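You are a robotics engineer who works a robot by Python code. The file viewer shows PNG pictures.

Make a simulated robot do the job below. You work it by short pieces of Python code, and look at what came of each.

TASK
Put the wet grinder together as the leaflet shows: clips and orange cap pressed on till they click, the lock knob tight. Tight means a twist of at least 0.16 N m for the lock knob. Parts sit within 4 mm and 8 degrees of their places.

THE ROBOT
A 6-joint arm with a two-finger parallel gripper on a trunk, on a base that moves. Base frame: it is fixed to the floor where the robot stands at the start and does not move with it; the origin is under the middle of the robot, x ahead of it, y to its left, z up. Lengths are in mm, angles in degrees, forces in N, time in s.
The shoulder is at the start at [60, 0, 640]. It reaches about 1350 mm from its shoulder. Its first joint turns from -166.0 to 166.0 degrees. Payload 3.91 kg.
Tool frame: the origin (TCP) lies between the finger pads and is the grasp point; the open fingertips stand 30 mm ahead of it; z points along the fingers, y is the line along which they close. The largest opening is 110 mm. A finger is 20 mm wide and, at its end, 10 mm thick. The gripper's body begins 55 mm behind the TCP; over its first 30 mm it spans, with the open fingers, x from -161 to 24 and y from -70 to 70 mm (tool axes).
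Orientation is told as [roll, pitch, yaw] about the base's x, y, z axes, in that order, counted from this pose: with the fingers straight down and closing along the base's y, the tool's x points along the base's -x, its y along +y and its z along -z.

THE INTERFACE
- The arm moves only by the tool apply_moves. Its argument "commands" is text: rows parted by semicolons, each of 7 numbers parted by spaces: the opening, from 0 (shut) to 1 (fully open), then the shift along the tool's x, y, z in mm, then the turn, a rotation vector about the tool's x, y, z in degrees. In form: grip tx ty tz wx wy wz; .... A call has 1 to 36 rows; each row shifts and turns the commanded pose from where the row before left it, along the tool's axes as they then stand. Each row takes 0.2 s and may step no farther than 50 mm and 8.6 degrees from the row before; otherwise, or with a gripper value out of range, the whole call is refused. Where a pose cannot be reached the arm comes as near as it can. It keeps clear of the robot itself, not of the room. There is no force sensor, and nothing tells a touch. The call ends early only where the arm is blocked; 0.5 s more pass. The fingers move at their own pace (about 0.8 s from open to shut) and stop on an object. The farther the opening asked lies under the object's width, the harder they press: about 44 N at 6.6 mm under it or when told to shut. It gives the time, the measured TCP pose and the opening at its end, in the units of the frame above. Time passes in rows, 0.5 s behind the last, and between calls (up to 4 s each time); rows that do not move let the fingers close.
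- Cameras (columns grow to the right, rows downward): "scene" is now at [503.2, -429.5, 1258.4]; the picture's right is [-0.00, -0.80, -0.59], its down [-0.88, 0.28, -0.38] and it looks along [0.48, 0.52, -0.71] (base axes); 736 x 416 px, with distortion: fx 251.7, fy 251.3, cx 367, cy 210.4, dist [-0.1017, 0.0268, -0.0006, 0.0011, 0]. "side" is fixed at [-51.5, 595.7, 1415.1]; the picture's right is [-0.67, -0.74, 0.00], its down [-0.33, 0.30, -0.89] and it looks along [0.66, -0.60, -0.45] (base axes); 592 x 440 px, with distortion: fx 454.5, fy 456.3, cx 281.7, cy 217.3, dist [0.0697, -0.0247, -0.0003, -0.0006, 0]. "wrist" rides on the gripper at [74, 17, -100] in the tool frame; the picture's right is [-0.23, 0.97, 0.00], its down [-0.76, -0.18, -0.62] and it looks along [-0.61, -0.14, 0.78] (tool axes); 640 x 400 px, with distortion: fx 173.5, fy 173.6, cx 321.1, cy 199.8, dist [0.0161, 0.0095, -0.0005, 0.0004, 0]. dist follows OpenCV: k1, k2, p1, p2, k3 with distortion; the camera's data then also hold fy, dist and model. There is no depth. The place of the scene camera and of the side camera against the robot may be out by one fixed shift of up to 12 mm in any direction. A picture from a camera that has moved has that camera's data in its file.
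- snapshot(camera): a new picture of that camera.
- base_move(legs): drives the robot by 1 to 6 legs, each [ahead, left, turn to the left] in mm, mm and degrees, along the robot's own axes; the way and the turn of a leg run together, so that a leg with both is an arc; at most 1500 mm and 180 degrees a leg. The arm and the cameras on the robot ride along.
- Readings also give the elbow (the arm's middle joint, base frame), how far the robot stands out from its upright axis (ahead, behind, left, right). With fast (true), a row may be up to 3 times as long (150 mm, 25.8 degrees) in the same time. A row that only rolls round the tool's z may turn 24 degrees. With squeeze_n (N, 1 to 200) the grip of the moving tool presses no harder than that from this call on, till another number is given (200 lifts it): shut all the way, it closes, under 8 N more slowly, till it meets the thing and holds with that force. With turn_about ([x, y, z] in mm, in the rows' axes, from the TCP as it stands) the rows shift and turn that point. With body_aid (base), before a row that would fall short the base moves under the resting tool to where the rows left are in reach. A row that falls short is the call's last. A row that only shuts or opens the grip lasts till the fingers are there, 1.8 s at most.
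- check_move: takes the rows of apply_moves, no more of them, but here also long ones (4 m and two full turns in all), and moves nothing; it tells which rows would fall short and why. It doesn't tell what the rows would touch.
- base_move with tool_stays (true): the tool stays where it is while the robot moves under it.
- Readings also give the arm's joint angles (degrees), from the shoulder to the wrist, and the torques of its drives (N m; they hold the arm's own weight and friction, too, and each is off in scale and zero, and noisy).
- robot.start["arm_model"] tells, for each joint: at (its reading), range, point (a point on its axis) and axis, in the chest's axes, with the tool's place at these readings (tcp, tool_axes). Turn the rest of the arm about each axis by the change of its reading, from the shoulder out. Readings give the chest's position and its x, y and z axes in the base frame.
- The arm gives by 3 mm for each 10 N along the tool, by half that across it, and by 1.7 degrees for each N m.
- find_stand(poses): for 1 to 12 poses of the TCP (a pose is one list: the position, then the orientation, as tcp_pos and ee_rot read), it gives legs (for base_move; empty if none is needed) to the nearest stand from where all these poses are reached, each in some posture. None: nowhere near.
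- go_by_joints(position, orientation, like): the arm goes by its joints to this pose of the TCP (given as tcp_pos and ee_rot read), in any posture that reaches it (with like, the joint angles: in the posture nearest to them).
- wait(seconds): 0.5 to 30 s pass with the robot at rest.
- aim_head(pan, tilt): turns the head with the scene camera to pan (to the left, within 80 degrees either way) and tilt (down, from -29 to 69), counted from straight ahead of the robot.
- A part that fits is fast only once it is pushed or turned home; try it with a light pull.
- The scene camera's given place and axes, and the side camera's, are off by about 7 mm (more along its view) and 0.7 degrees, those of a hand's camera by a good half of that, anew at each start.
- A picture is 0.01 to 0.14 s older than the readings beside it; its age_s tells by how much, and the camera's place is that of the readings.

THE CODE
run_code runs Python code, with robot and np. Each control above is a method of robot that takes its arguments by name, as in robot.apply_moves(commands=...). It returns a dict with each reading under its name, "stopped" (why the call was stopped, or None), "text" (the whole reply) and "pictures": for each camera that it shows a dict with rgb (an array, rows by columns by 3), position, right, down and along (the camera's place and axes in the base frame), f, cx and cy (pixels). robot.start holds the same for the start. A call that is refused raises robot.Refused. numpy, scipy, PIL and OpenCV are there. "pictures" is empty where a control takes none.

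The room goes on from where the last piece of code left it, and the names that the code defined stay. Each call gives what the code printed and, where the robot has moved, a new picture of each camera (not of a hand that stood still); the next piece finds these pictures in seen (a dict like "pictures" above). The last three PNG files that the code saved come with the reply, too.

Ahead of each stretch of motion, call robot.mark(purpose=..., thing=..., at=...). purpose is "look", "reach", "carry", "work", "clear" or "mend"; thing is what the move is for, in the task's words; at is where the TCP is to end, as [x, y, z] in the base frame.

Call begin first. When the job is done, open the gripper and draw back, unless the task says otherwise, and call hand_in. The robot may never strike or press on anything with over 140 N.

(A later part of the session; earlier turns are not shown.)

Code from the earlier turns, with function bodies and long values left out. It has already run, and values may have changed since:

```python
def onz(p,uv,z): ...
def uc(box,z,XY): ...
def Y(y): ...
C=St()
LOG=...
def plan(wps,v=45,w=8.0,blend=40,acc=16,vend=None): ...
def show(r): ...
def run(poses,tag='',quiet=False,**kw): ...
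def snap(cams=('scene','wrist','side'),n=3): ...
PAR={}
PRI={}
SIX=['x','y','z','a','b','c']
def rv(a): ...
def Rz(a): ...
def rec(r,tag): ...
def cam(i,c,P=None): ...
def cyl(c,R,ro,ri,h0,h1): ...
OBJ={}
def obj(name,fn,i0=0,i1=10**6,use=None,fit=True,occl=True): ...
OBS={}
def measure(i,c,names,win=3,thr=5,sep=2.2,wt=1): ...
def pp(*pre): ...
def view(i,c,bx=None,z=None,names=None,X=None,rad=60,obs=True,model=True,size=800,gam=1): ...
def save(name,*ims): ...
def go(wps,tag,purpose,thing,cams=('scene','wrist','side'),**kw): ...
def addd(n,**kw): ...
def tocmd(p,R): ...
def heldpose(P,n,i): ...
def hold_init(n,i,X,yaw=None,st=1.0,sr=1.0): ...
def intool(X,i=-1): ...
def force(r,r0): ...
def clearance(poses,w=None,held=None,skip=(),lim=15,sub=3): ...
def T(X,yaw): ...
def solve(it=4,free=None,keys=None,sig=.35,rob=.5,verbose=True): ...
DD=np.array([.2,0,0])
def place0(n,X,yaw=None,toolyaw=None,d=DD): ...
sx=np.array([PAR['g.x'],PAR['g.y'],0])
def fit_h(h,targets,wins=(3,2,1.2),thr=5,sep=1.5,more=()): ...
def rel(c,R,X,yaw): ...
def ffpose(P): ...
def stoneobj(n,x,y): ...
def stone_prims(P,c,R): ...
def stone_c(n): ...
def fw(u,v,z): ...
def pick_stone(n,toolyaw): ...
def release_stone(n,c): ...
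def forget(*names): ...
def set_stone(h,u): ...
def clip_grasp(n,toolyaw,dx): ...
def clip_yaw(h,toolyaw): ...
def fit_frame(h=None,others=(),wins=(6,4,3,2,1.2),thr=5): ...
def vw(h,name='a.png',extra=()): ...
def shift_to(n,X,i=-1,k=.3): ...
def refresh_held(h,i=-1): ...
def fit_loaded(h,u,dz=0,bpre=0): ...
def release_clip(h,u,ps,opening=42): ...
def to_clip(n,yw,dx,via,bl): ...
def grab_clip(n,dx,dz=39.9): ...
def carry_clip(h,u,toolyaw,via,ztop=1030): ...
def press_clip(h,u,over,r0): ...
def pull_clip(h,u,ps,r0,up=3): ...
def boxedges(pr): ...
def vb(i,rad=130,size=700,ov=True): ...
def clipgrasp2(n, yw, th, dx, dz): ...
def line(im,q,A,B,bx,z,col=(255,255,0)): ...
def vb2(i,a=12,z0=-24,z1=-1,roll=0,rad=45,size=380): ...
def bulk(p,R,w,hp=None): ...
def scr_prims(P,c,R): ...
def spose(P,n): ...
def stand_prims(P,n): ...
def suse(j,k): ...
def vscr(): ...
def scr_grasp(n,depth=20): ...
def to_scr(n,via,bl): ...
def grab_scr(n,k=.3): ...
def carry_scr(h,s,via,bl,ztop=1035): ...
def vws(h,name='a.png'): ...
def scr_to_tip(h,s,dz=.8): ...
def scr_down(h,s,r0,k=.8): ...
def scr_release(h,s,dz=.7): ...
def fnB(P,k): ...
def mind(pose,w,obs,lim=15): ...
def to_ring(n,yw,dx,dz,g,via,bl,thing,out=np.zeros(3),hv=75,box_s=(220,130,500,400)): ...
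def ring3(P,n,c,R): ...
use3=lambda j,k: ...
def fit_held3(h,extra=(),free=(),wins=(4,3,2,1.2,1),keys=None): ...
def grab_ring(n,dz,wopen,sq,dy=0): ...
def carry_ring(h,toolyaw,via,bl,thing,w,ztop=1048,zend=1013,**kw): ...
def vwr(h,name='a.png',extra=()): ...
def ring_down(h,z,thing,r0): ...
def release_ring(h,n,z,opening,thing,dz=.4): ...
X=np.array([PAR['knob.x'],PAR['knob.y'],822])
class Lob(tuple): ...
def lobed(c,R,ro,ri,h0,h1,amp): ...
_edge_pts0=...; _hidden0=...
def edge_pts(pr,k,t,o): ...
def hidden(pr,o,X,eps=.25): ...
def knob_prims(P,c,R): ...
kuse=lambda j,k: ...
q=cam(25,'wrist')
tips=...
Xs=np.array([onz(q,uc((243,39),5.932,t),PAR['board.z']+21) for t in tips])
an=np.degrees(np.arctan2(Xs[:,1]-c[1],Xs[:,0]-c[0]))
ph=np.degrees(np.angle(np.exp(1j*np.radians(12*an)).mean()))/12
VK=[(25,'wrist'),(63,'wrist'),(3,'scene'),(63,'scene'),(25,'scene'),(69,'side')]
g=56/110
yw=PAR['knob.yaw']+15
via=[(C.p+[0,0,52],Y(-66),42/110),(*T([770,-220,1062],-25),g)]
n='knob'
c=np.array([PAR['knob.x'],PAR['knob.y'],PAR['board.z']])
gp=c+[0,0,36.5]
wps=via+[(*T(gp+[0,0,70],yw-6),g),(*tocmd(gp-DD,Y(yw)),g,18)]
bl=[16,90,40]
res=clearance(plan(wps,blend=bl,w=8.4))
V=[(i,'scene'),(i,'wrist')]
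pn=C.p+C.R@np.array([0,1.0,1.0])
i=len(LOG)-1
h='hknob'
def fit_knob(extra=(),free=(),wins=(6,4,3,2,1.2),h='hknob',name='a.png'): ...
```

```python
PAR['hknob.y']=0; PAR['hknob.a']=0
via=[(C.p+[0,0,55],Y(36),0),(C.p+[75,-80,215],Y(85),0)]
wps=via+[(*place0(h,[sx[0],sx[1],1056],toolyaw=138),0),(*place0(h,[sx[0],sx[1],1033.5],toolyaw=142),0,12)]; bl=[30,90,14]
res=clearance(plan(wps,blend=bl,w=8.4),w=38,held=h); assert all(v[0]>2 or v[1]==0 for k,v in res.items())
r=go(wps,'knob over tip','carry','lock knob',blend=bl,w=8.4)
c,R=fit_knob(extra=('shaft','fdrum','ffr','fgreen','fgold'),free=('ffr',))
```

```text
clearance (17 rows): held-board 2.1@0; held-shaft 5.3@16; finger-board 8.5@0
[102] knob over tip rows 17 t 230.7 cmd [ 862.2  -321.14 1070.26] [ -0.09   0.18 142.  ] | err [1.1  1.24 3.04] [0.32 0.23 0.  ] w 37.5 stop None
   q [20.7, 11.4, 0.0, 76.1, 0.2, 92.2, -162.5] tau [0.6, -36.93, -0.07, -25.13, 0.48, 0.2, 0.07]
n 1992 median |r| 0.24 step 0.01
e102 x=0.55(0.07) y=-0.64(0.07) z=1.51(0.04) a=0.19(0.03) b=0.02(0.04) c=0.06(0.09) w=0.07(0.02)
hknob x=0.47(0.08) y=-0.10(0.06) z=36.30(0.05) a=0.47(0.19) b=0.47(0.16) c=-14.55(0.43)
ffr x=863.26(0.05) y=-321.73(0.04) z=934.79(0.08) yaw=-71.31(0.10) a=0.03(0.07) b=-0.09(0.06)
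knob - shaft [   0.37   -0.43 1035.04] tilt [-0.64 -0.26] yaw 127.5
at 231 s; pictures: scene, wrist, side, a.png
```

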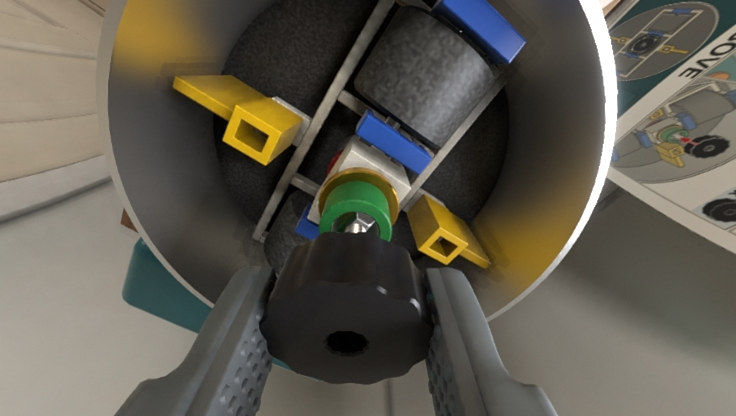

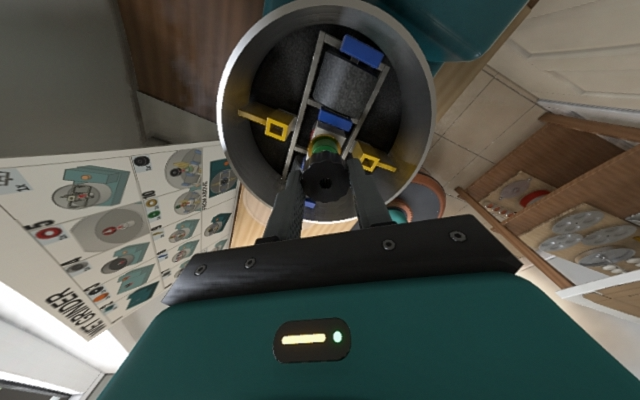

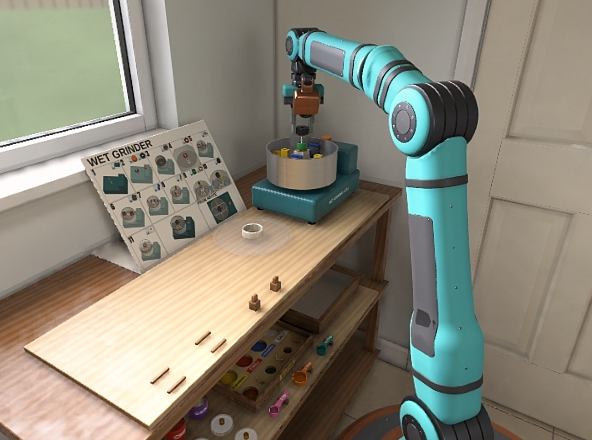

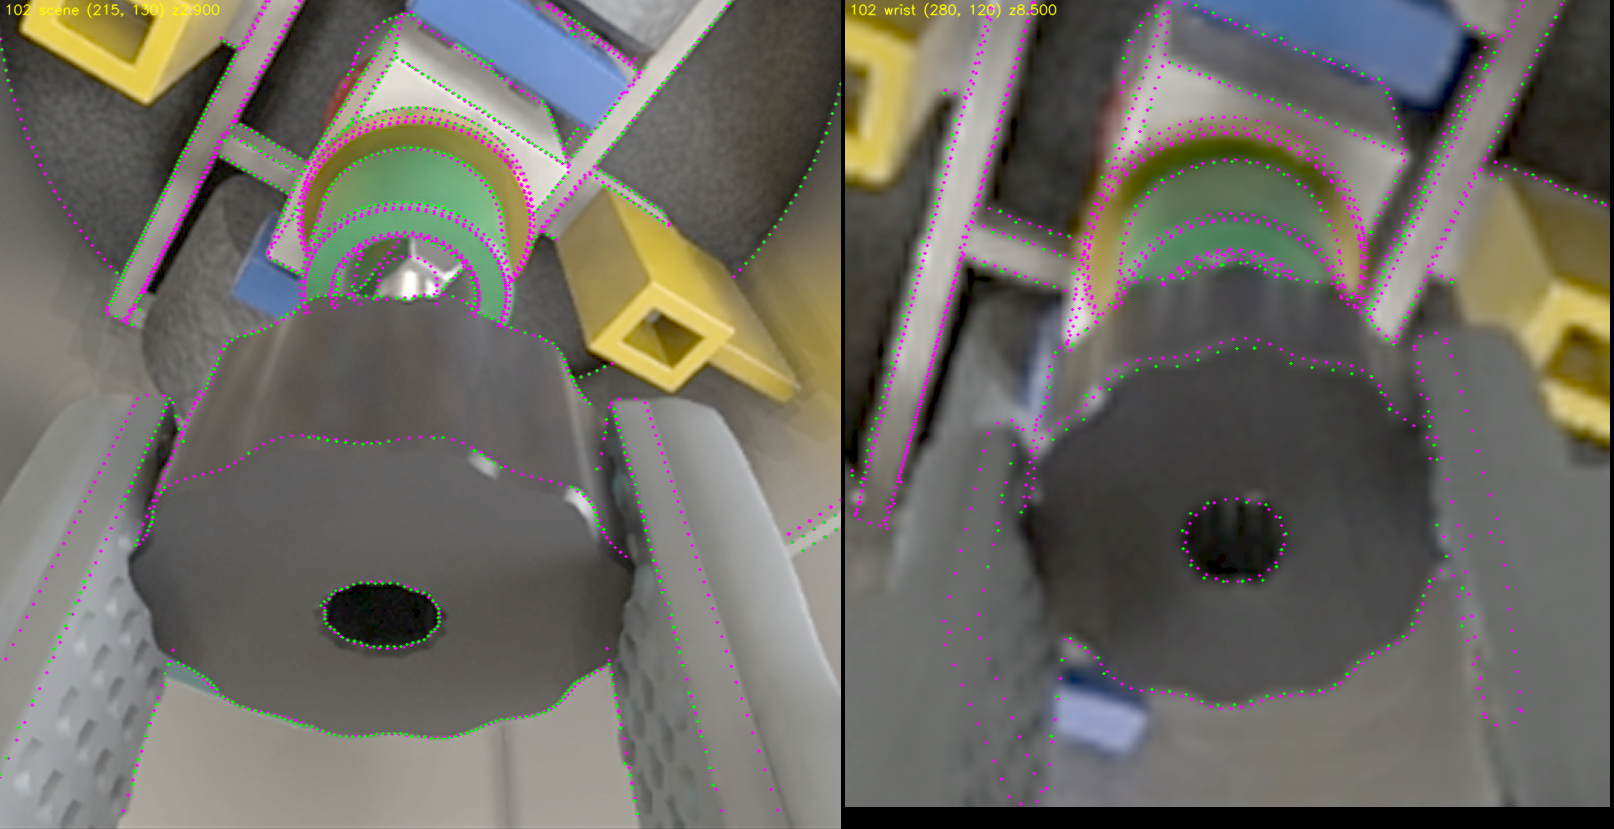

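```python
r0=r; KE=('shaft','fdrum','ffr','fgreen','fgold')
p1=shift_to(h,[sx[0],sx[1],1030],k=.5); p2=shift_to(h,[sx[0],sx[1],1021],k=.5)
r=go([(p1,C.R,0,4),(p2,C.R,0,4)],'knob on tip','carry','lock knob',v=5,acc=5,blend=1); force(r,r0)
i=len(LOG)-1; PRI['e%d.z'%i]=(1,3)
c,R=fit_knob(extra=KE,free=('ffr',))
```

```text
[103] knob on tip rows 4 t 232.2 cmd [ 862.15 -321.04 1056.97] [ -0.09   0.18 142.  ] | err [2.35 1.24 3.23] [0.32 0.23 0.  ] w 37.5 stop None
   q [20.6, 11.3, 0.0, 77.7, 0.2, 90.8, -162.5] tau [0.51, -37.19, 0.37, -24.67, 0.43, 0.34, 0.13]
   force up: elbow 0.8 N, shoulder -0.4 N
n 1999 median |r| 0.24 step 0.02
e103 x=0.76(0.06) y=-0.44(0.06) z=1.46(0.03) a=0.21(0.03) b=0.04(0.03) c=0.07(0.09) w=0.06(0.02)
hknob x=0.50(0.09) y=-0.10(0.06) z=36.32(0.05) a=0.51(0.20) b=0.43(0.16) c=-14.02(0.43)
ffr x=863.25(0.05) y=-321.73(0.04) z=934.78(0.07) yaw=-71.24(0.10) a=0.07(0.07) b=-0.09(0.06)
knob - shaft [   0.49   -0.12 1021.69] tilt [-0.62 -0.35] yaw 128.1
at 232 s; pictures: scene, wrist, side, a.png
```

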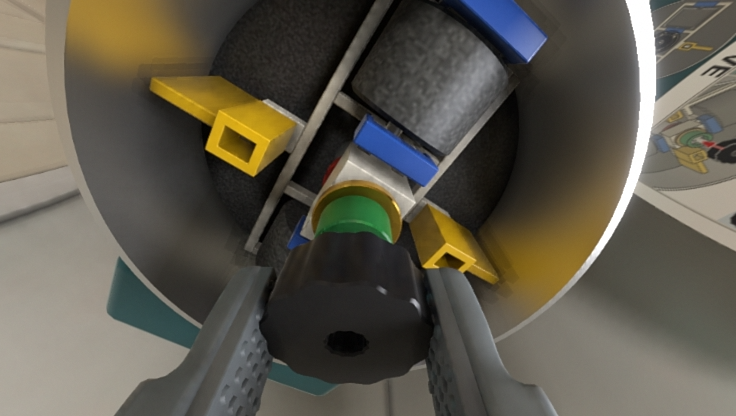

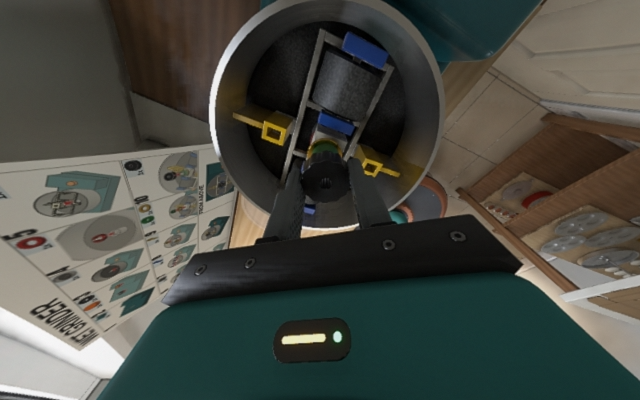

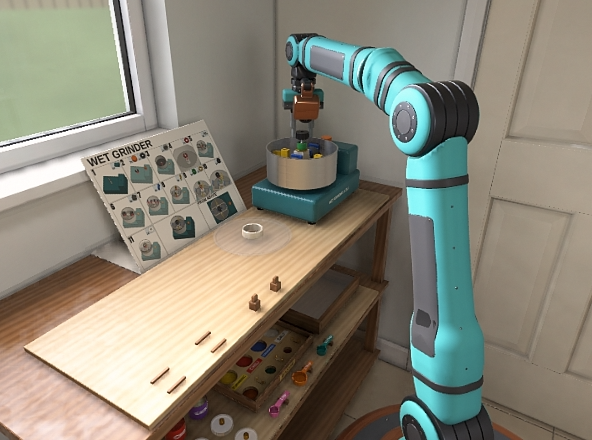

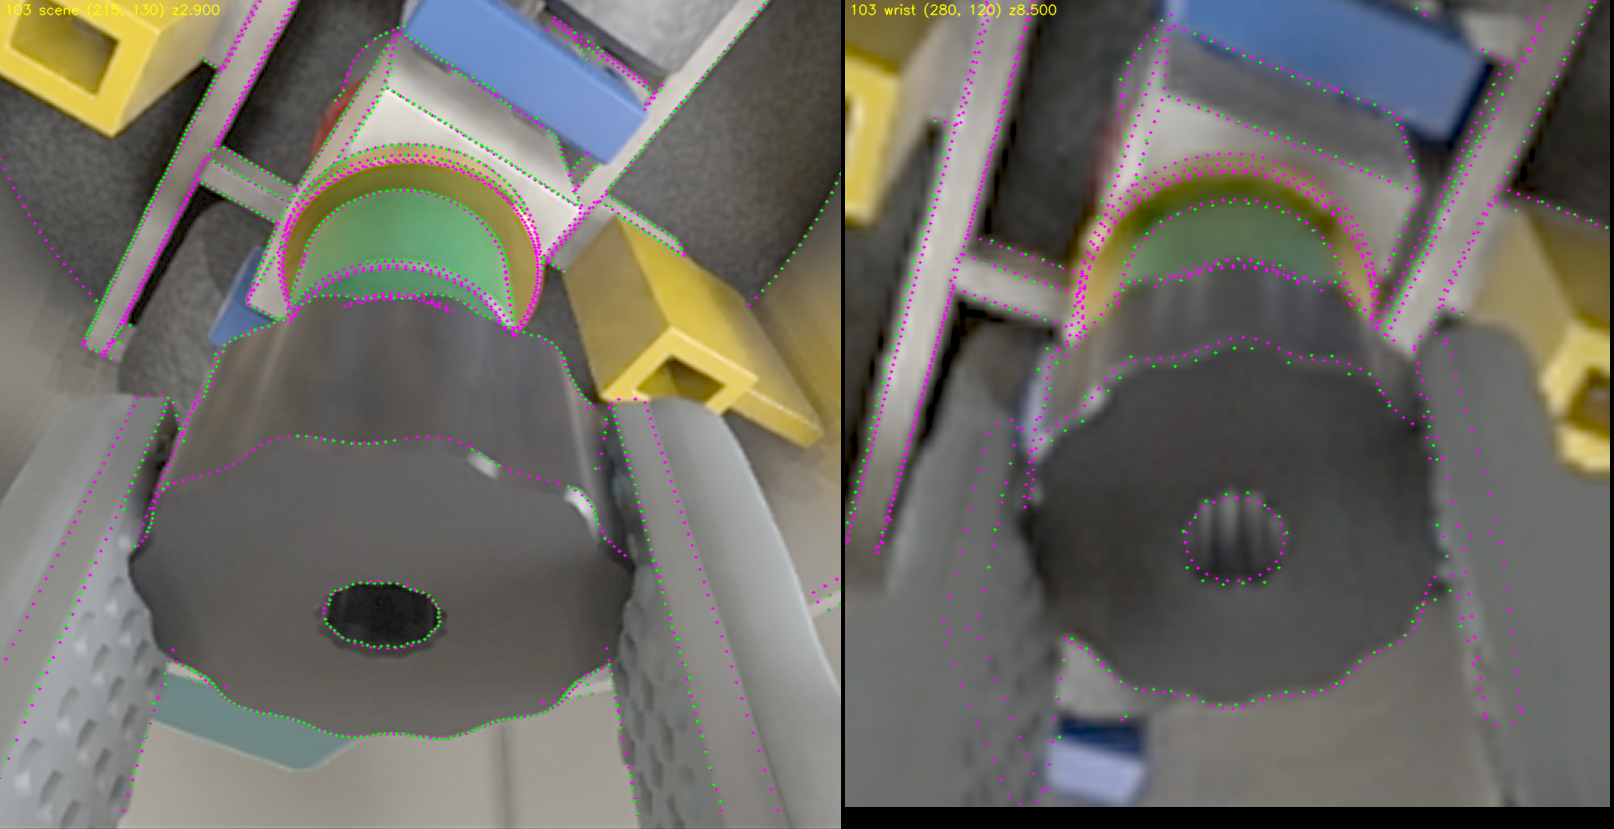

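```python
p2=shift_to(h,[sx[0],sx[1],1012.8],k=.6)
r=go([(p2,C.R,0,3)],'knob on thread','carry','lock knob',v=3,acc=4); force(r,r0)
i=len(LOG)-1; e=np.array(r['tcp_pos'])-C.p; PRI['e%d.z'%i]=(e[2]-1.7,3); PAR['e%d.z'%i]=e[2]-1.7
c,R=fit_knob(extra=KE,free=('ffr',))
```

```text
[104] knob on thread rows 4 t 233.2 cmd [ 861.99 -321.1  1048.67] [ -0.09   0.18 142.  ] | err [1.21 2.   7.03] [ 0.18  0.21 -0.1 ] w 37.6 stop None
   q [20.6, 11.3, 0.0, 78.2, 0.1, 90.3, -162.5] tau [-0.59, -29.82, 0.36, -19.91, 0.76, 0.08, 0.16]
   force up: elbow 9.5 N, shoulder 10.0 N
n 2025 median |r| 0.24 step 0.01
e104 x=0.77(0.06) y=-0.46(0.05) z=5.70(0.03) a=0.06(0.03) b=0.01(0.03) c=0.00(0.09) w=-0.05(0.02)
hknob x=0.41(0.09) y=0.03(0.06) z=36.51(0.06) a=0.04(0.20) b=0.48(0.16) c=-13.58(0.40)
ffr x=863.27(0.05) y=-321.76(0.04) z=934.74(0.07) yaw=-71.28(0.10) a=0.13(0.07) b=-0.15(0.05)
knob - shaft [   0.18   -0.34 1017.43] tilt [-0.4  0.2] yaw 128.4
at 233 s; pictures: scene, wrist, side, a.png
```

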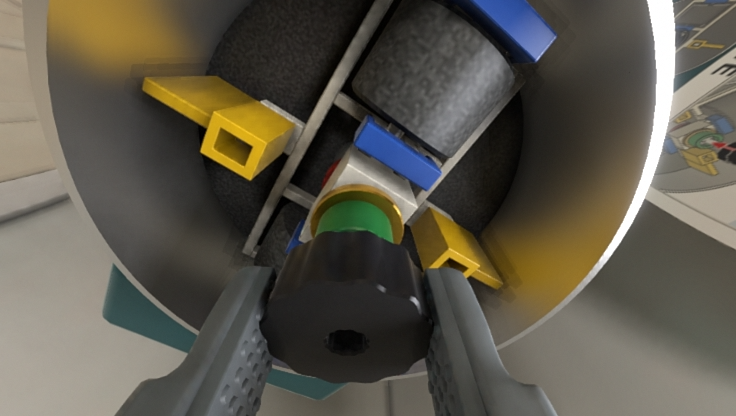

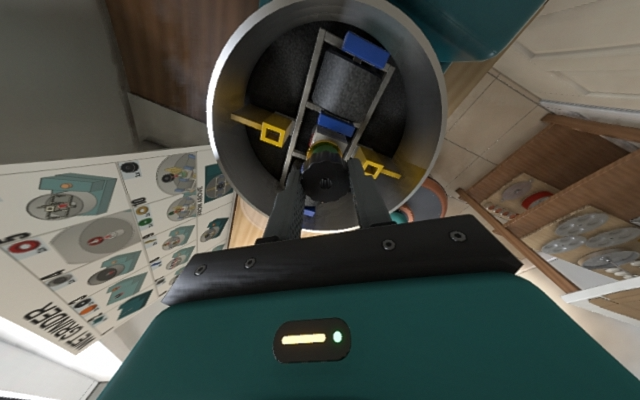

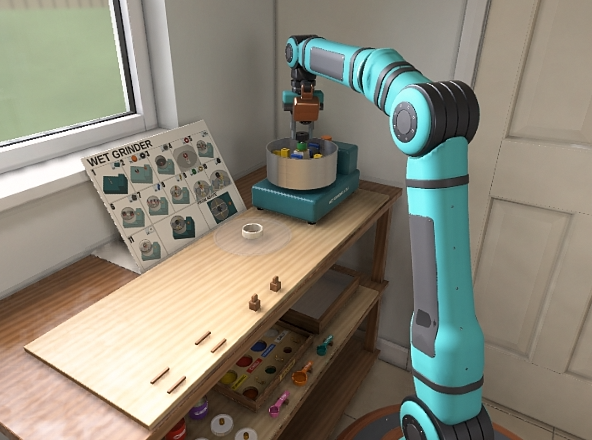

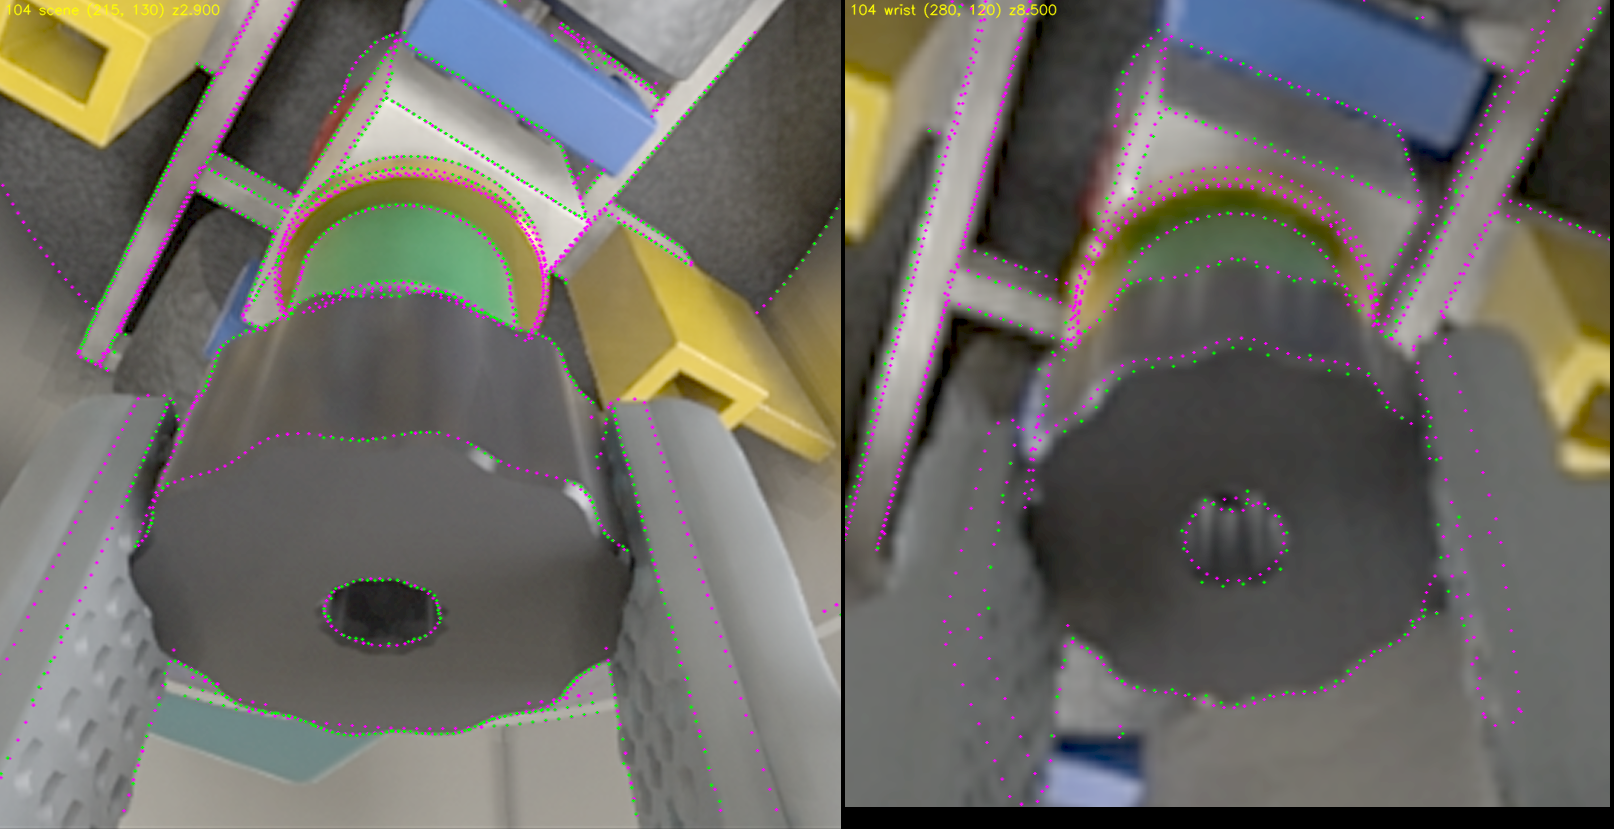

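```python
def twist(deg,tag,g=0,step=22,purpose='work',cams=('scene','wrist','side'),**kw):
    """deg>0: clockwise seen from above = positive roll about the tool's z"""
    n=max(1,int(np.ceil(abs(deg)/step+ (1 if abs(deg)>2*step else 0)))); w=np.ones(n)
    if n>2: w[0]=w[-1]=.5
    a=np.cumsum(w/w.sum()*deg); R0=C.R.copy()
    P=[(C.p.copy(),R0@Rz(x),g) for x in a]
    rows='; '.join('%.4f 0 0 0 0 0 %.4f'%(g,x) for x in np.diff(np.r_[0,a]))
    t=robot.check_move(commands=rows)['text']
    if 'every row' not in t: print(t); raise Exception('not in reach')
    robot.mark(purpose=purpose,thing='lock knob',at=[round(float(x),1) for x in C.p])
    r=robot.apply_moves(commands=rows,**kw); C.R=P[-1][1]; C.g=g
    if r['stopped']: print('STOPPED',r['text'])
    rec(r,tag); print('[%d] %s rows %d'%(len(LOG)-1,tag,n),end=' '); show(r)
    if cams: snap(cams)
    return r
def fk(**kw):
    i=len(LOG)-1; e=np.array(LOG[i]['r']['tcp_pos'])-C.p; PRI['e%d.z'%i]=(e[2]-1.5,3); PAR['e%d.z'%i]=e[2]-1.5
    for k in 'xy': PRI['e%d.%s'%(i,k)]=(0,1.5)
    return fit_knob(extra=KE,free=('ffr',),**kw)
print(robot.check_move(commands='; '.join(['0 0 0 0 0 0 22']*15))['text'][:400])
r=twist(200,'knob turn 1a'); force(r,r0); c,R=fk()
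```

```text
every row is in reach
[105] knob turn 1a rows 11 t 236.1 cmd [ 861.99 -321.1  1048.67] [  0.14  -0.14 -58.  ] | err [1.31 0.6  6.83] [-0.24 -0.1   0.2 ] w 37.4 stop None
   q [20.5, 11.2, 0.0, 78.4, -0.1, 89.9, 37.3] tau [1.23, -31.0, 0.92, -19.87, 0.53, 0.8, 0.17]
   force up: elbow 9.5 N, shoulder 8.3 N
n 2057 median |r| 0.21 step 0.11
e105 x=0.70(0.07) y=-0.78(0.06) z=4.95(0.03) a=-0.21(0.03) b=-0.41(0.03) c=0.06(0.09) w=-0.01(0.02)
hknob x=0.32(0.08) y=-0.19(0.07) z=36.51(0.06) a=1.25(0.26) b=0.06(0.23) c=-13.01(0.39)
ffr x=863.31(0.04) y=-321.70(0.04) z=934.82(0.07) yaw=-71.51(0.10) a=0.08(0.05) b=0.02(0.06)
knob - shaft [  -0.26   -0.39 1016.68] tilt [0.68 0.82] yaw -70.9
at 236 s; pictures: scene, wrist, side, a.png
```

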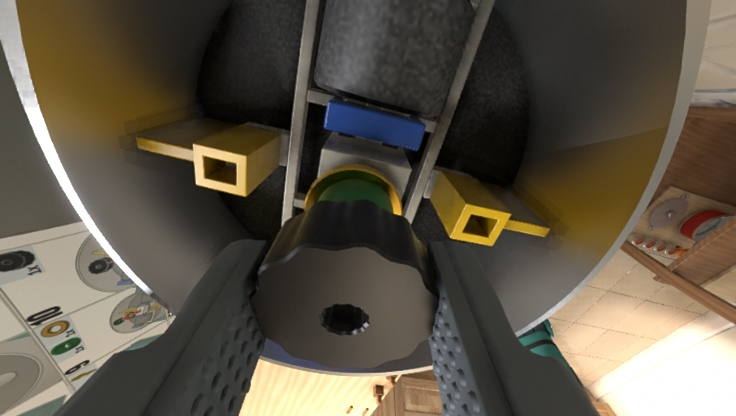

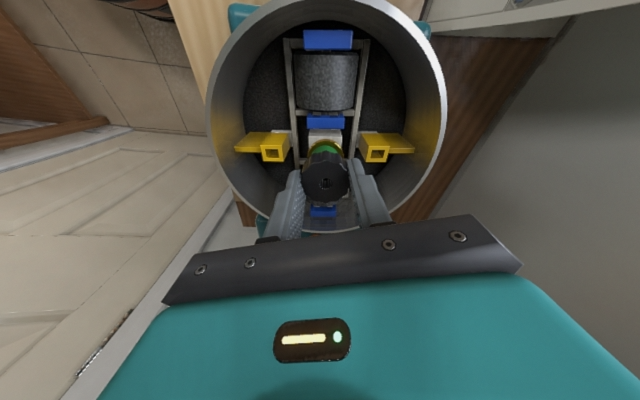

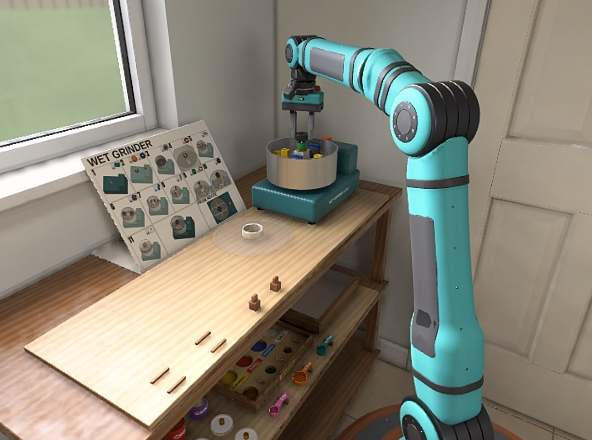

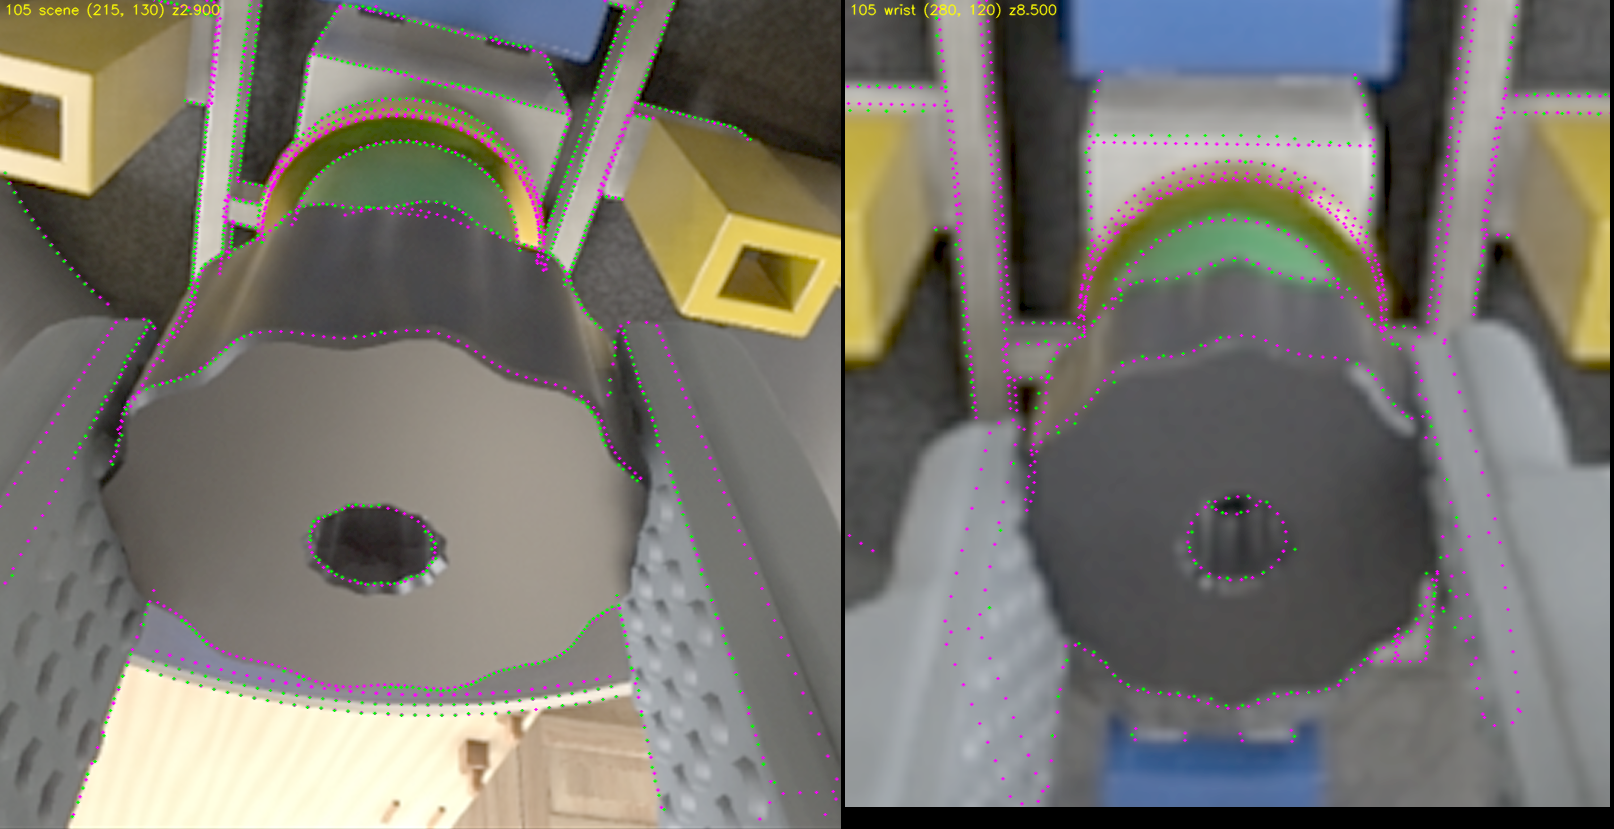

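```python
r=twist(129,'knob turn 1b'); force(r,r0); c,R=fk()
```

```text
[106] knob turn 1b rows 7 t 238.1 cmd [ 861.99 -321.1  1048.67] [  0.02   0.2  173.  ] | err [1.11 1.   6.33] [-0.07  0.11  0.2 ] w 37.3 stop None
   q [20.5, 11.2, 0.0, 78.4, -0.2, 90.0, 166.3] tau [1.55, -31.17, -0.12, -19.71, 0.63, 0.54, 0.12]
   force up: elbow 9.8 N, shoulder 8.1 N
n 1937 median |r| 0.22 step 0.01
e106 x=0.82(0.05) y=-0.49(0.05) z=4.44(0.03) a=-0.26(0.02) b=-0.03(0.03) c=0.14(0.09) w=-0.00(0.02)
hknob x=0.27(0.08) y=0.03(0.07) z=36.41(0.05) a=0.07(0.21) b=0.38(0.15) c=-12.49(0.41)
ffr x=863.33(0.05) y=-321.71(0.03) z=934.85(0.06) yaw=-71.48(0.10) a=0.20(0.08) b=-0.02(0.04)
knob - shaft [   0.22   -0.36 1016.27] tilt [-0.42  0.24] yaw 160.6
at 238 s; pictures: scene, wrist, side, a.png
```

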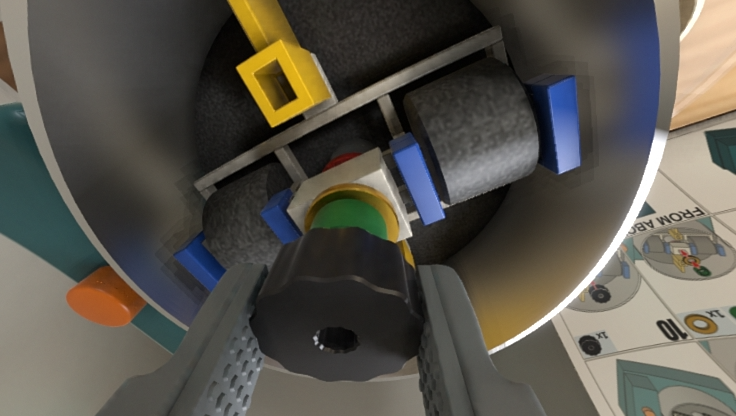

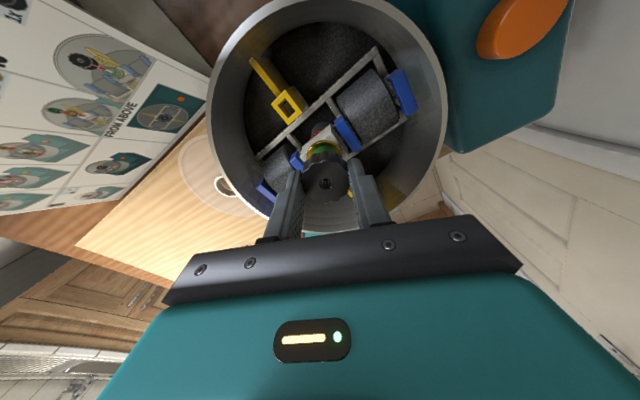

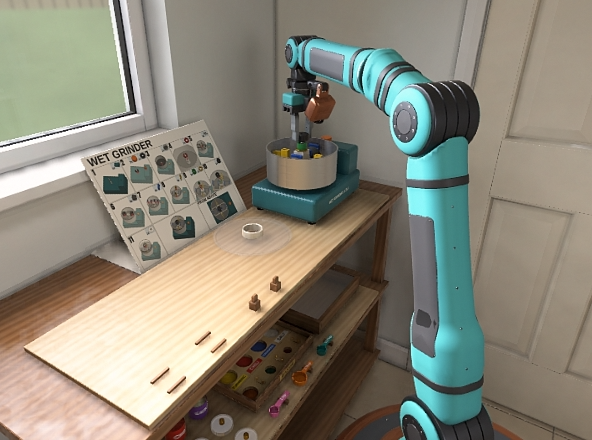

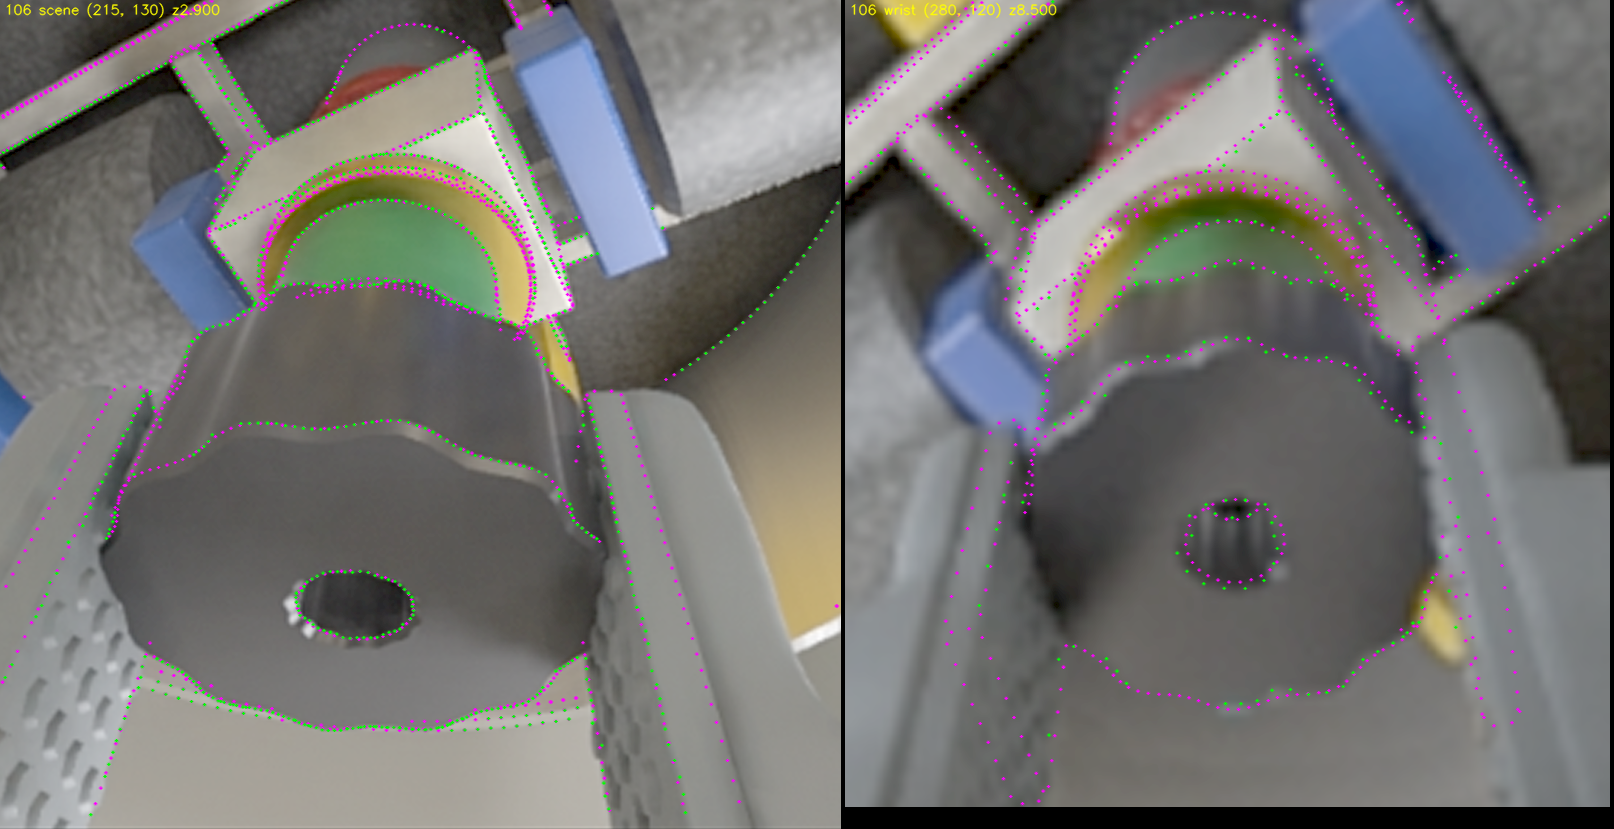

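```python
def ease(deg,step=23.5):
    n=int(np.ceil(abs(deg)/step))+(1 if abs(deg)>2*step else 0); w=np.ones(n)
    if n>2: w[0]=w[-1]=.5
    return list(w/w.sum()*deg)
def stroke(back,fwd,tag,gopen=48/110,step=23.5,**kw):
    rows=[(gopen,0)]+[(gopen,x) for x in ease(-back)]+[(gopen,0),(0,0)]+[(0,x) for x in ease(fwd,step)]
    txt='; '.join('%.4f 0 0 0 0 0 %.4f'%x for x in rows); assert len(rows)<=36
    t=robot.check_move(commands=txt)['text']
    if 'every row' not in t: print(t); raise Exception('not in reach')
    robot.mark(purpose='work',thing='lock knob',at=[round(float(x),1) for x in C.p])
    r=robot.apply_moves(commands=txt,**kw); C.R=C.R@Rz(fwd-back); C.g=0
    if r['stopped']: print('STOPPED',r['text'])
    rec(r,tag); print('[%d] %s rows %d'%(len(LOG)-1,tag,len(rows)),end=' '); show(r); snap()
    return r
r=stroke(332,331,'knob turn 2'); force(r,r0)
PAR['hknob.z']=33.2; PAR['hknob.c']=-14; PRI['hknob.z']=(33.2,2); PRI['hknob.c']=(-14,6); c,R=fk(wins=(9,6,4,3,2,1.2))
```

```text
[107] knob turn 2 rows 35 t 246.7 cmd [ 861.99 -321.1  1048.67] [  0.02   0.2  174.  ] | err [0.61 0.1  1.93] [0.16 0.38 0.1 ] w 39.0 stop None
   q [20.6, 11.2, 0.0, 78.7, 0.1, 89.9, 165.4] tau [0.36, -37.3, 0.39, -26.92, 0.86, 0.26, 0.24]
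   force up: elbow -3.2 N, shoulder -0.5 N
n 1936 median |r| 0.23 step 0.02
e107 x=0.72(0.05) y=-0.67(0.05) z=0.72(0.03) a=0.13(0.02) b=0.14(0.03) c=0.08(0.09) w=0.05(0.02)
hknob x=0.54(0.08) y=0.08(0.06) z=33.82(0.05) a=-0.33(0.18) b=0.57(0.14) c=-14.60(0.39)
ffr x=863.32(0.05) y=-321.74(0.03) z=934.82(0.06) yaw=-71.31(0.10) a=0.14(0.07) b=-0.01(0.04)
knob - shaft [   0.28   -0.37 1015.14] tilt [-0.39  0.26] yaw 159.5
at 247 s; pictures: scene, wrist, side, a.png
```

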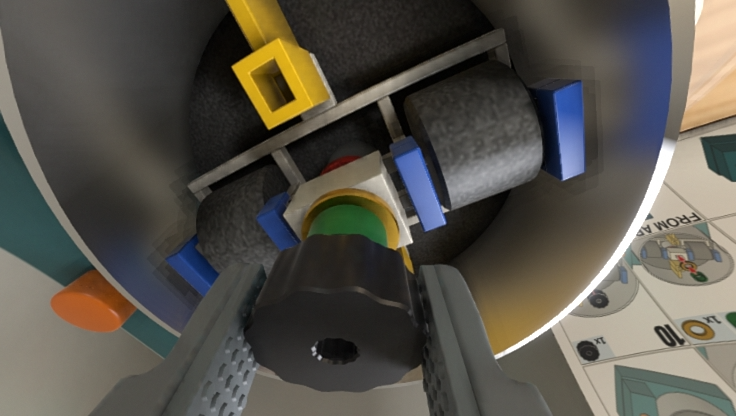

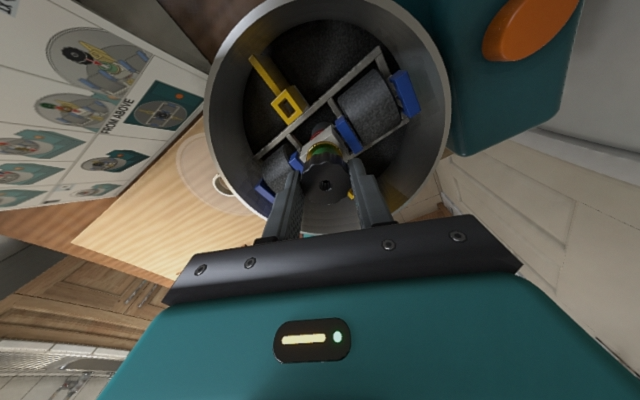

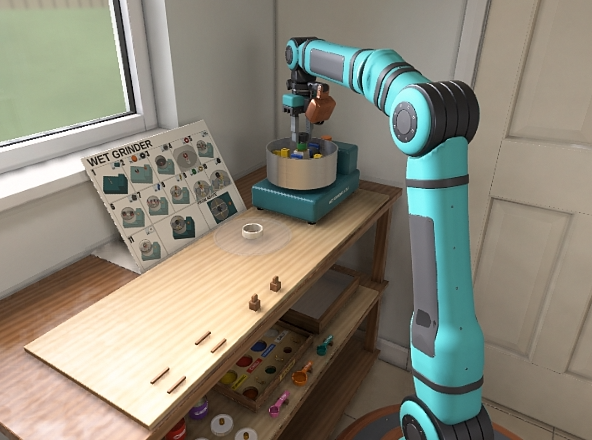

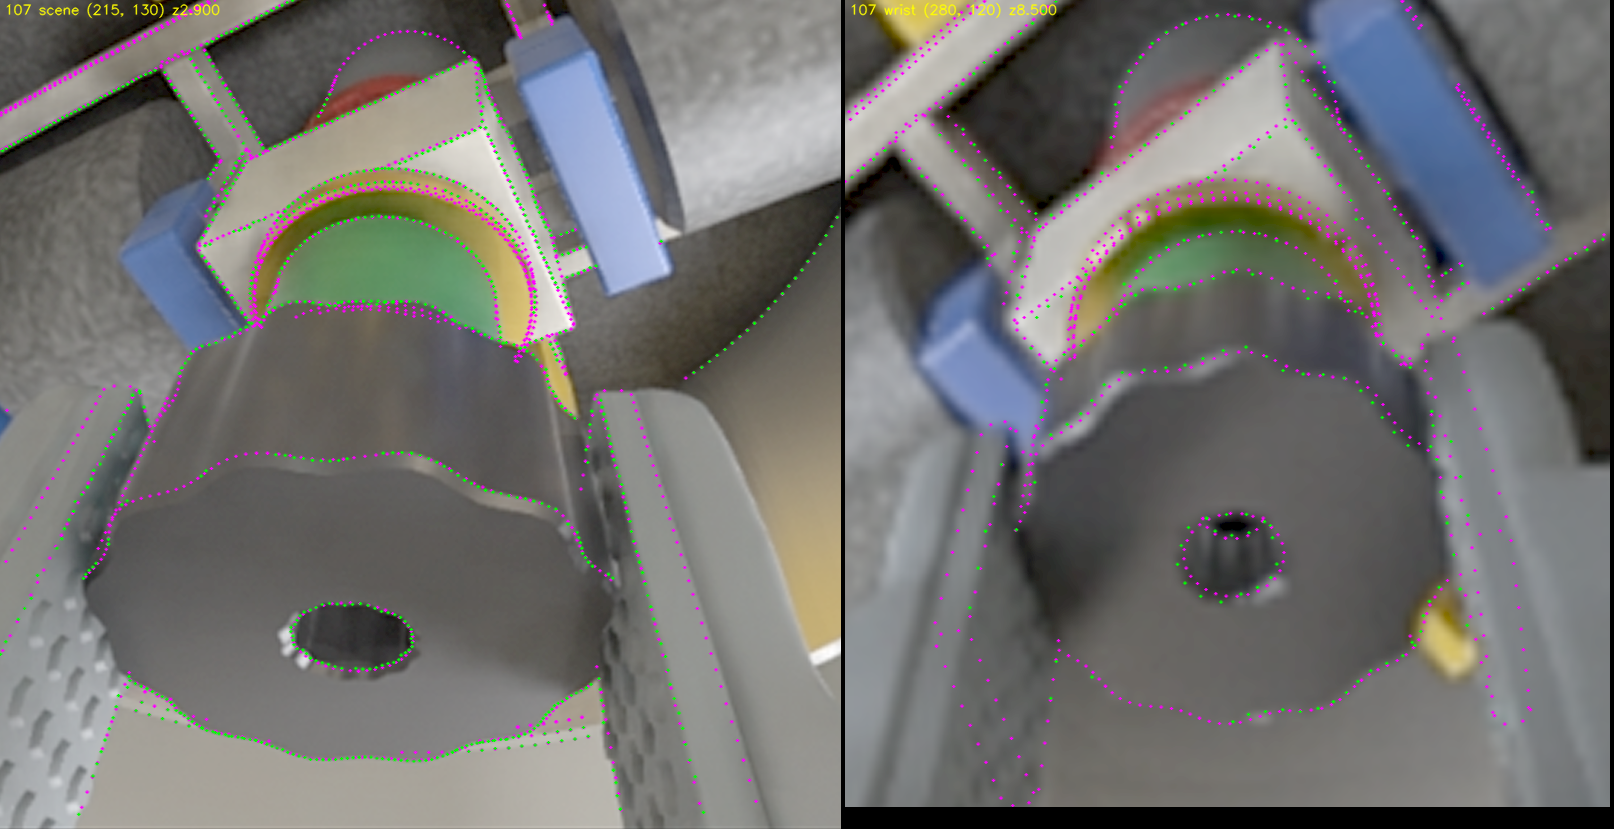

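```python
zk=[1017.43,1016.27,c[2]]
r=stroke(330.5,330.5,'knob turn 3'); force(r,r0)
PAR['hknob.z']+=1.1; PRI['hknob.z']=(PAR['hknob.z'],2); c,R=fk(wins=(9,6,4,3,2,1.2)); zk.append(c[2]); print(np.diff(zk))
```

```text
[108] knob turn 3 rows 35 t 255.6 cmd [ 861.99 -321.1  1048.67] [  0.02   0.2  174.  ] | err [1.11 0.1  1.53] [0.13 0.08 0.  ] w 37.9 stop None
   q [20.6, 11.2, 0.0, 78.8, 0.1, 89.7, 165.5] tau [0.68, -37.47, 0.41, -26.42, 0.43, 0.32, -0.13]
   force up: elbow -2.3 N, shoulder -0.8 N
n 1940 median |r| 0.23 step 0.02
e108 x=1.12(0.05) y=-0.64(0.05) z=0.29(0.03) a=0.01(0.02) b=-0.07(0.03) c=0.02(0.09) w=0.00(0.02)
hknob x=-0.05(0.08) y=0.04(0.06) z=34.55(0.05) a=-0.25(0.20) b=0.33(0.15) c=-14.91(0.41)
ffr x=863.27(0.05) y=-321.73(0.03) z=934.83(0.06) yaw=-71.38(0.10) a=0.14(0.07) b=-0.04(0.04)
knob - shaft [   0.22   -0.31 1013.99] tilt [-0.37  0.27] yaw 159.1
[-1.16 -1.13 -1.16]
at 256 s; pictures: scene, wrist, side, a.png
```

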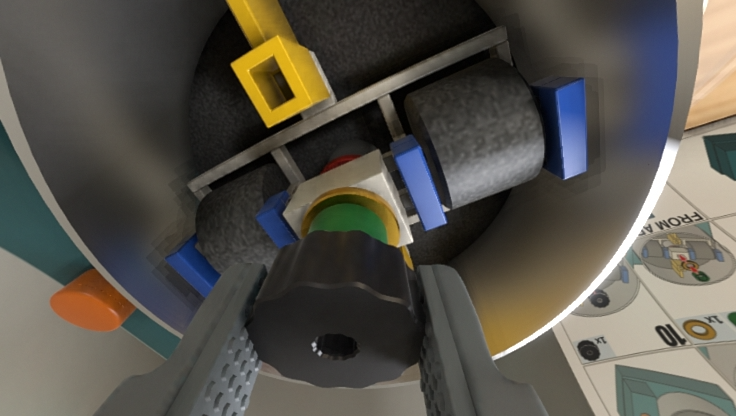

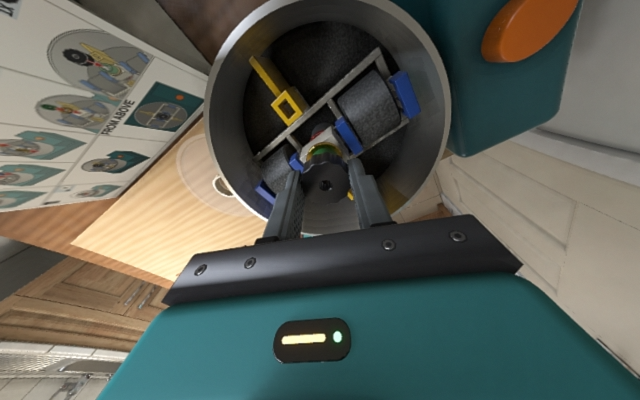

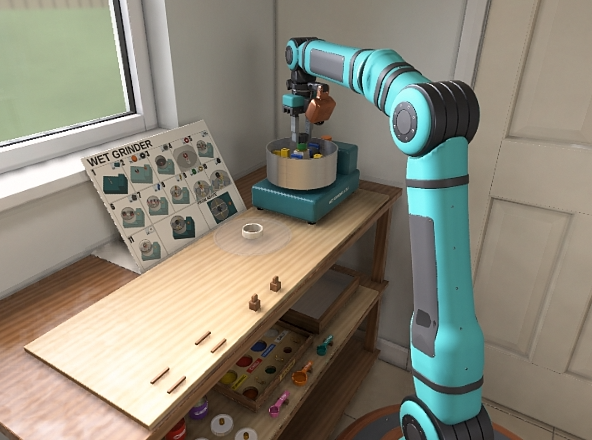

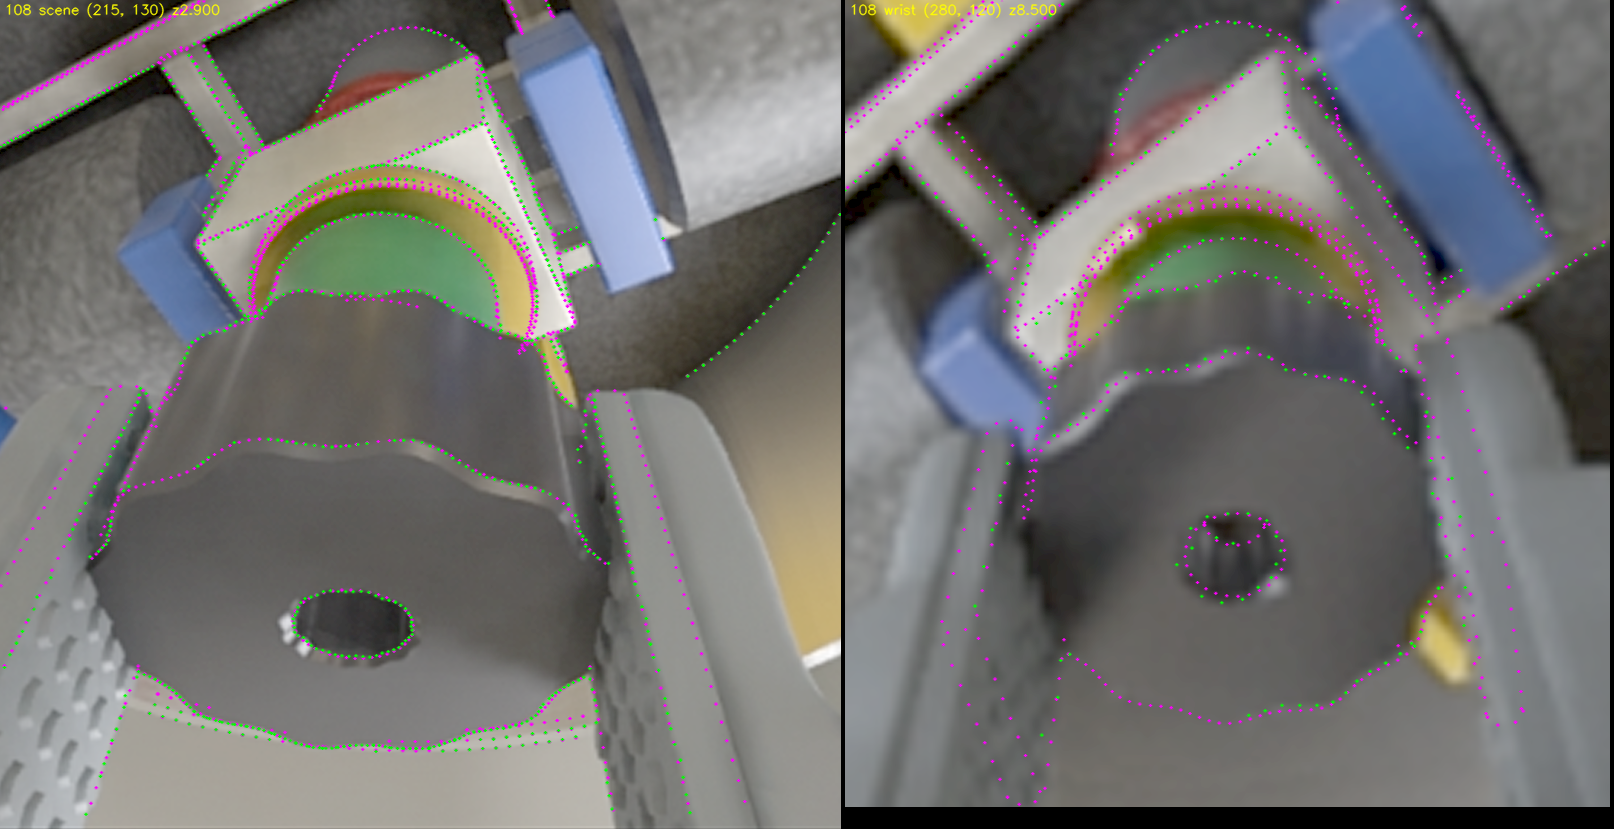

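```python
r=stroke(330.3,330.3,'knob turn 4'); force(r,r0)
PAR['hknob.z']+=1.0; PRI['hknob.z']=(PAR['hknob.z'],2); c,R=fk(wins=(9,6,4,3,2,1.2)); zk.append(c[2]); print(np.diff(zk))
```

```text
[109] knob turn 4 rows 35 t 264.2 cmd [ 861.99 -321.1  1048.67] [  0.02   0.2  174.  ] | err [2.91 1.6  1.53] [-0.15  0.31 -0.1 ] w 37.8 stop None
   q [20.5, 11.2, 0.0, 78.8, -0.1, 89.8, 165.8] tau [-1.16, -38.18, -0.43, -25.59, 0.91, 0.9, 0.1]
   force up: elbow -0.8 N, shoulder -1.8 N
n 1943 median |r| 0.23 step 0.01
e109 x=1.28(0.05) y=-0.50(0.06) z=0.28(0.03) a=-0.18(0.02) b=0.12(0.03) c=-0.05(0.09) w=-0.00(0.02)
hknob x=-0.13(0.08) y=0.03(0.06) z=35.66(0.05) a=-0.06(0.20) b=0.50(0.15) c=-15.16(0.41)
ffr x=863.24(0.05) y=-321.72(0.04) z=934.82(0.06) yaw=-71.18(0.10) a=0.07(0.07) b=-0.07(0.04)
knob - shaft [   0.19   -0.27 1012.86] tilt [-0.37  0.29] yaw 158.8
[-1.16 -1.13 -1.16 -1.13]
at 264 s; pictures: scene, wrist, side, a.png
```

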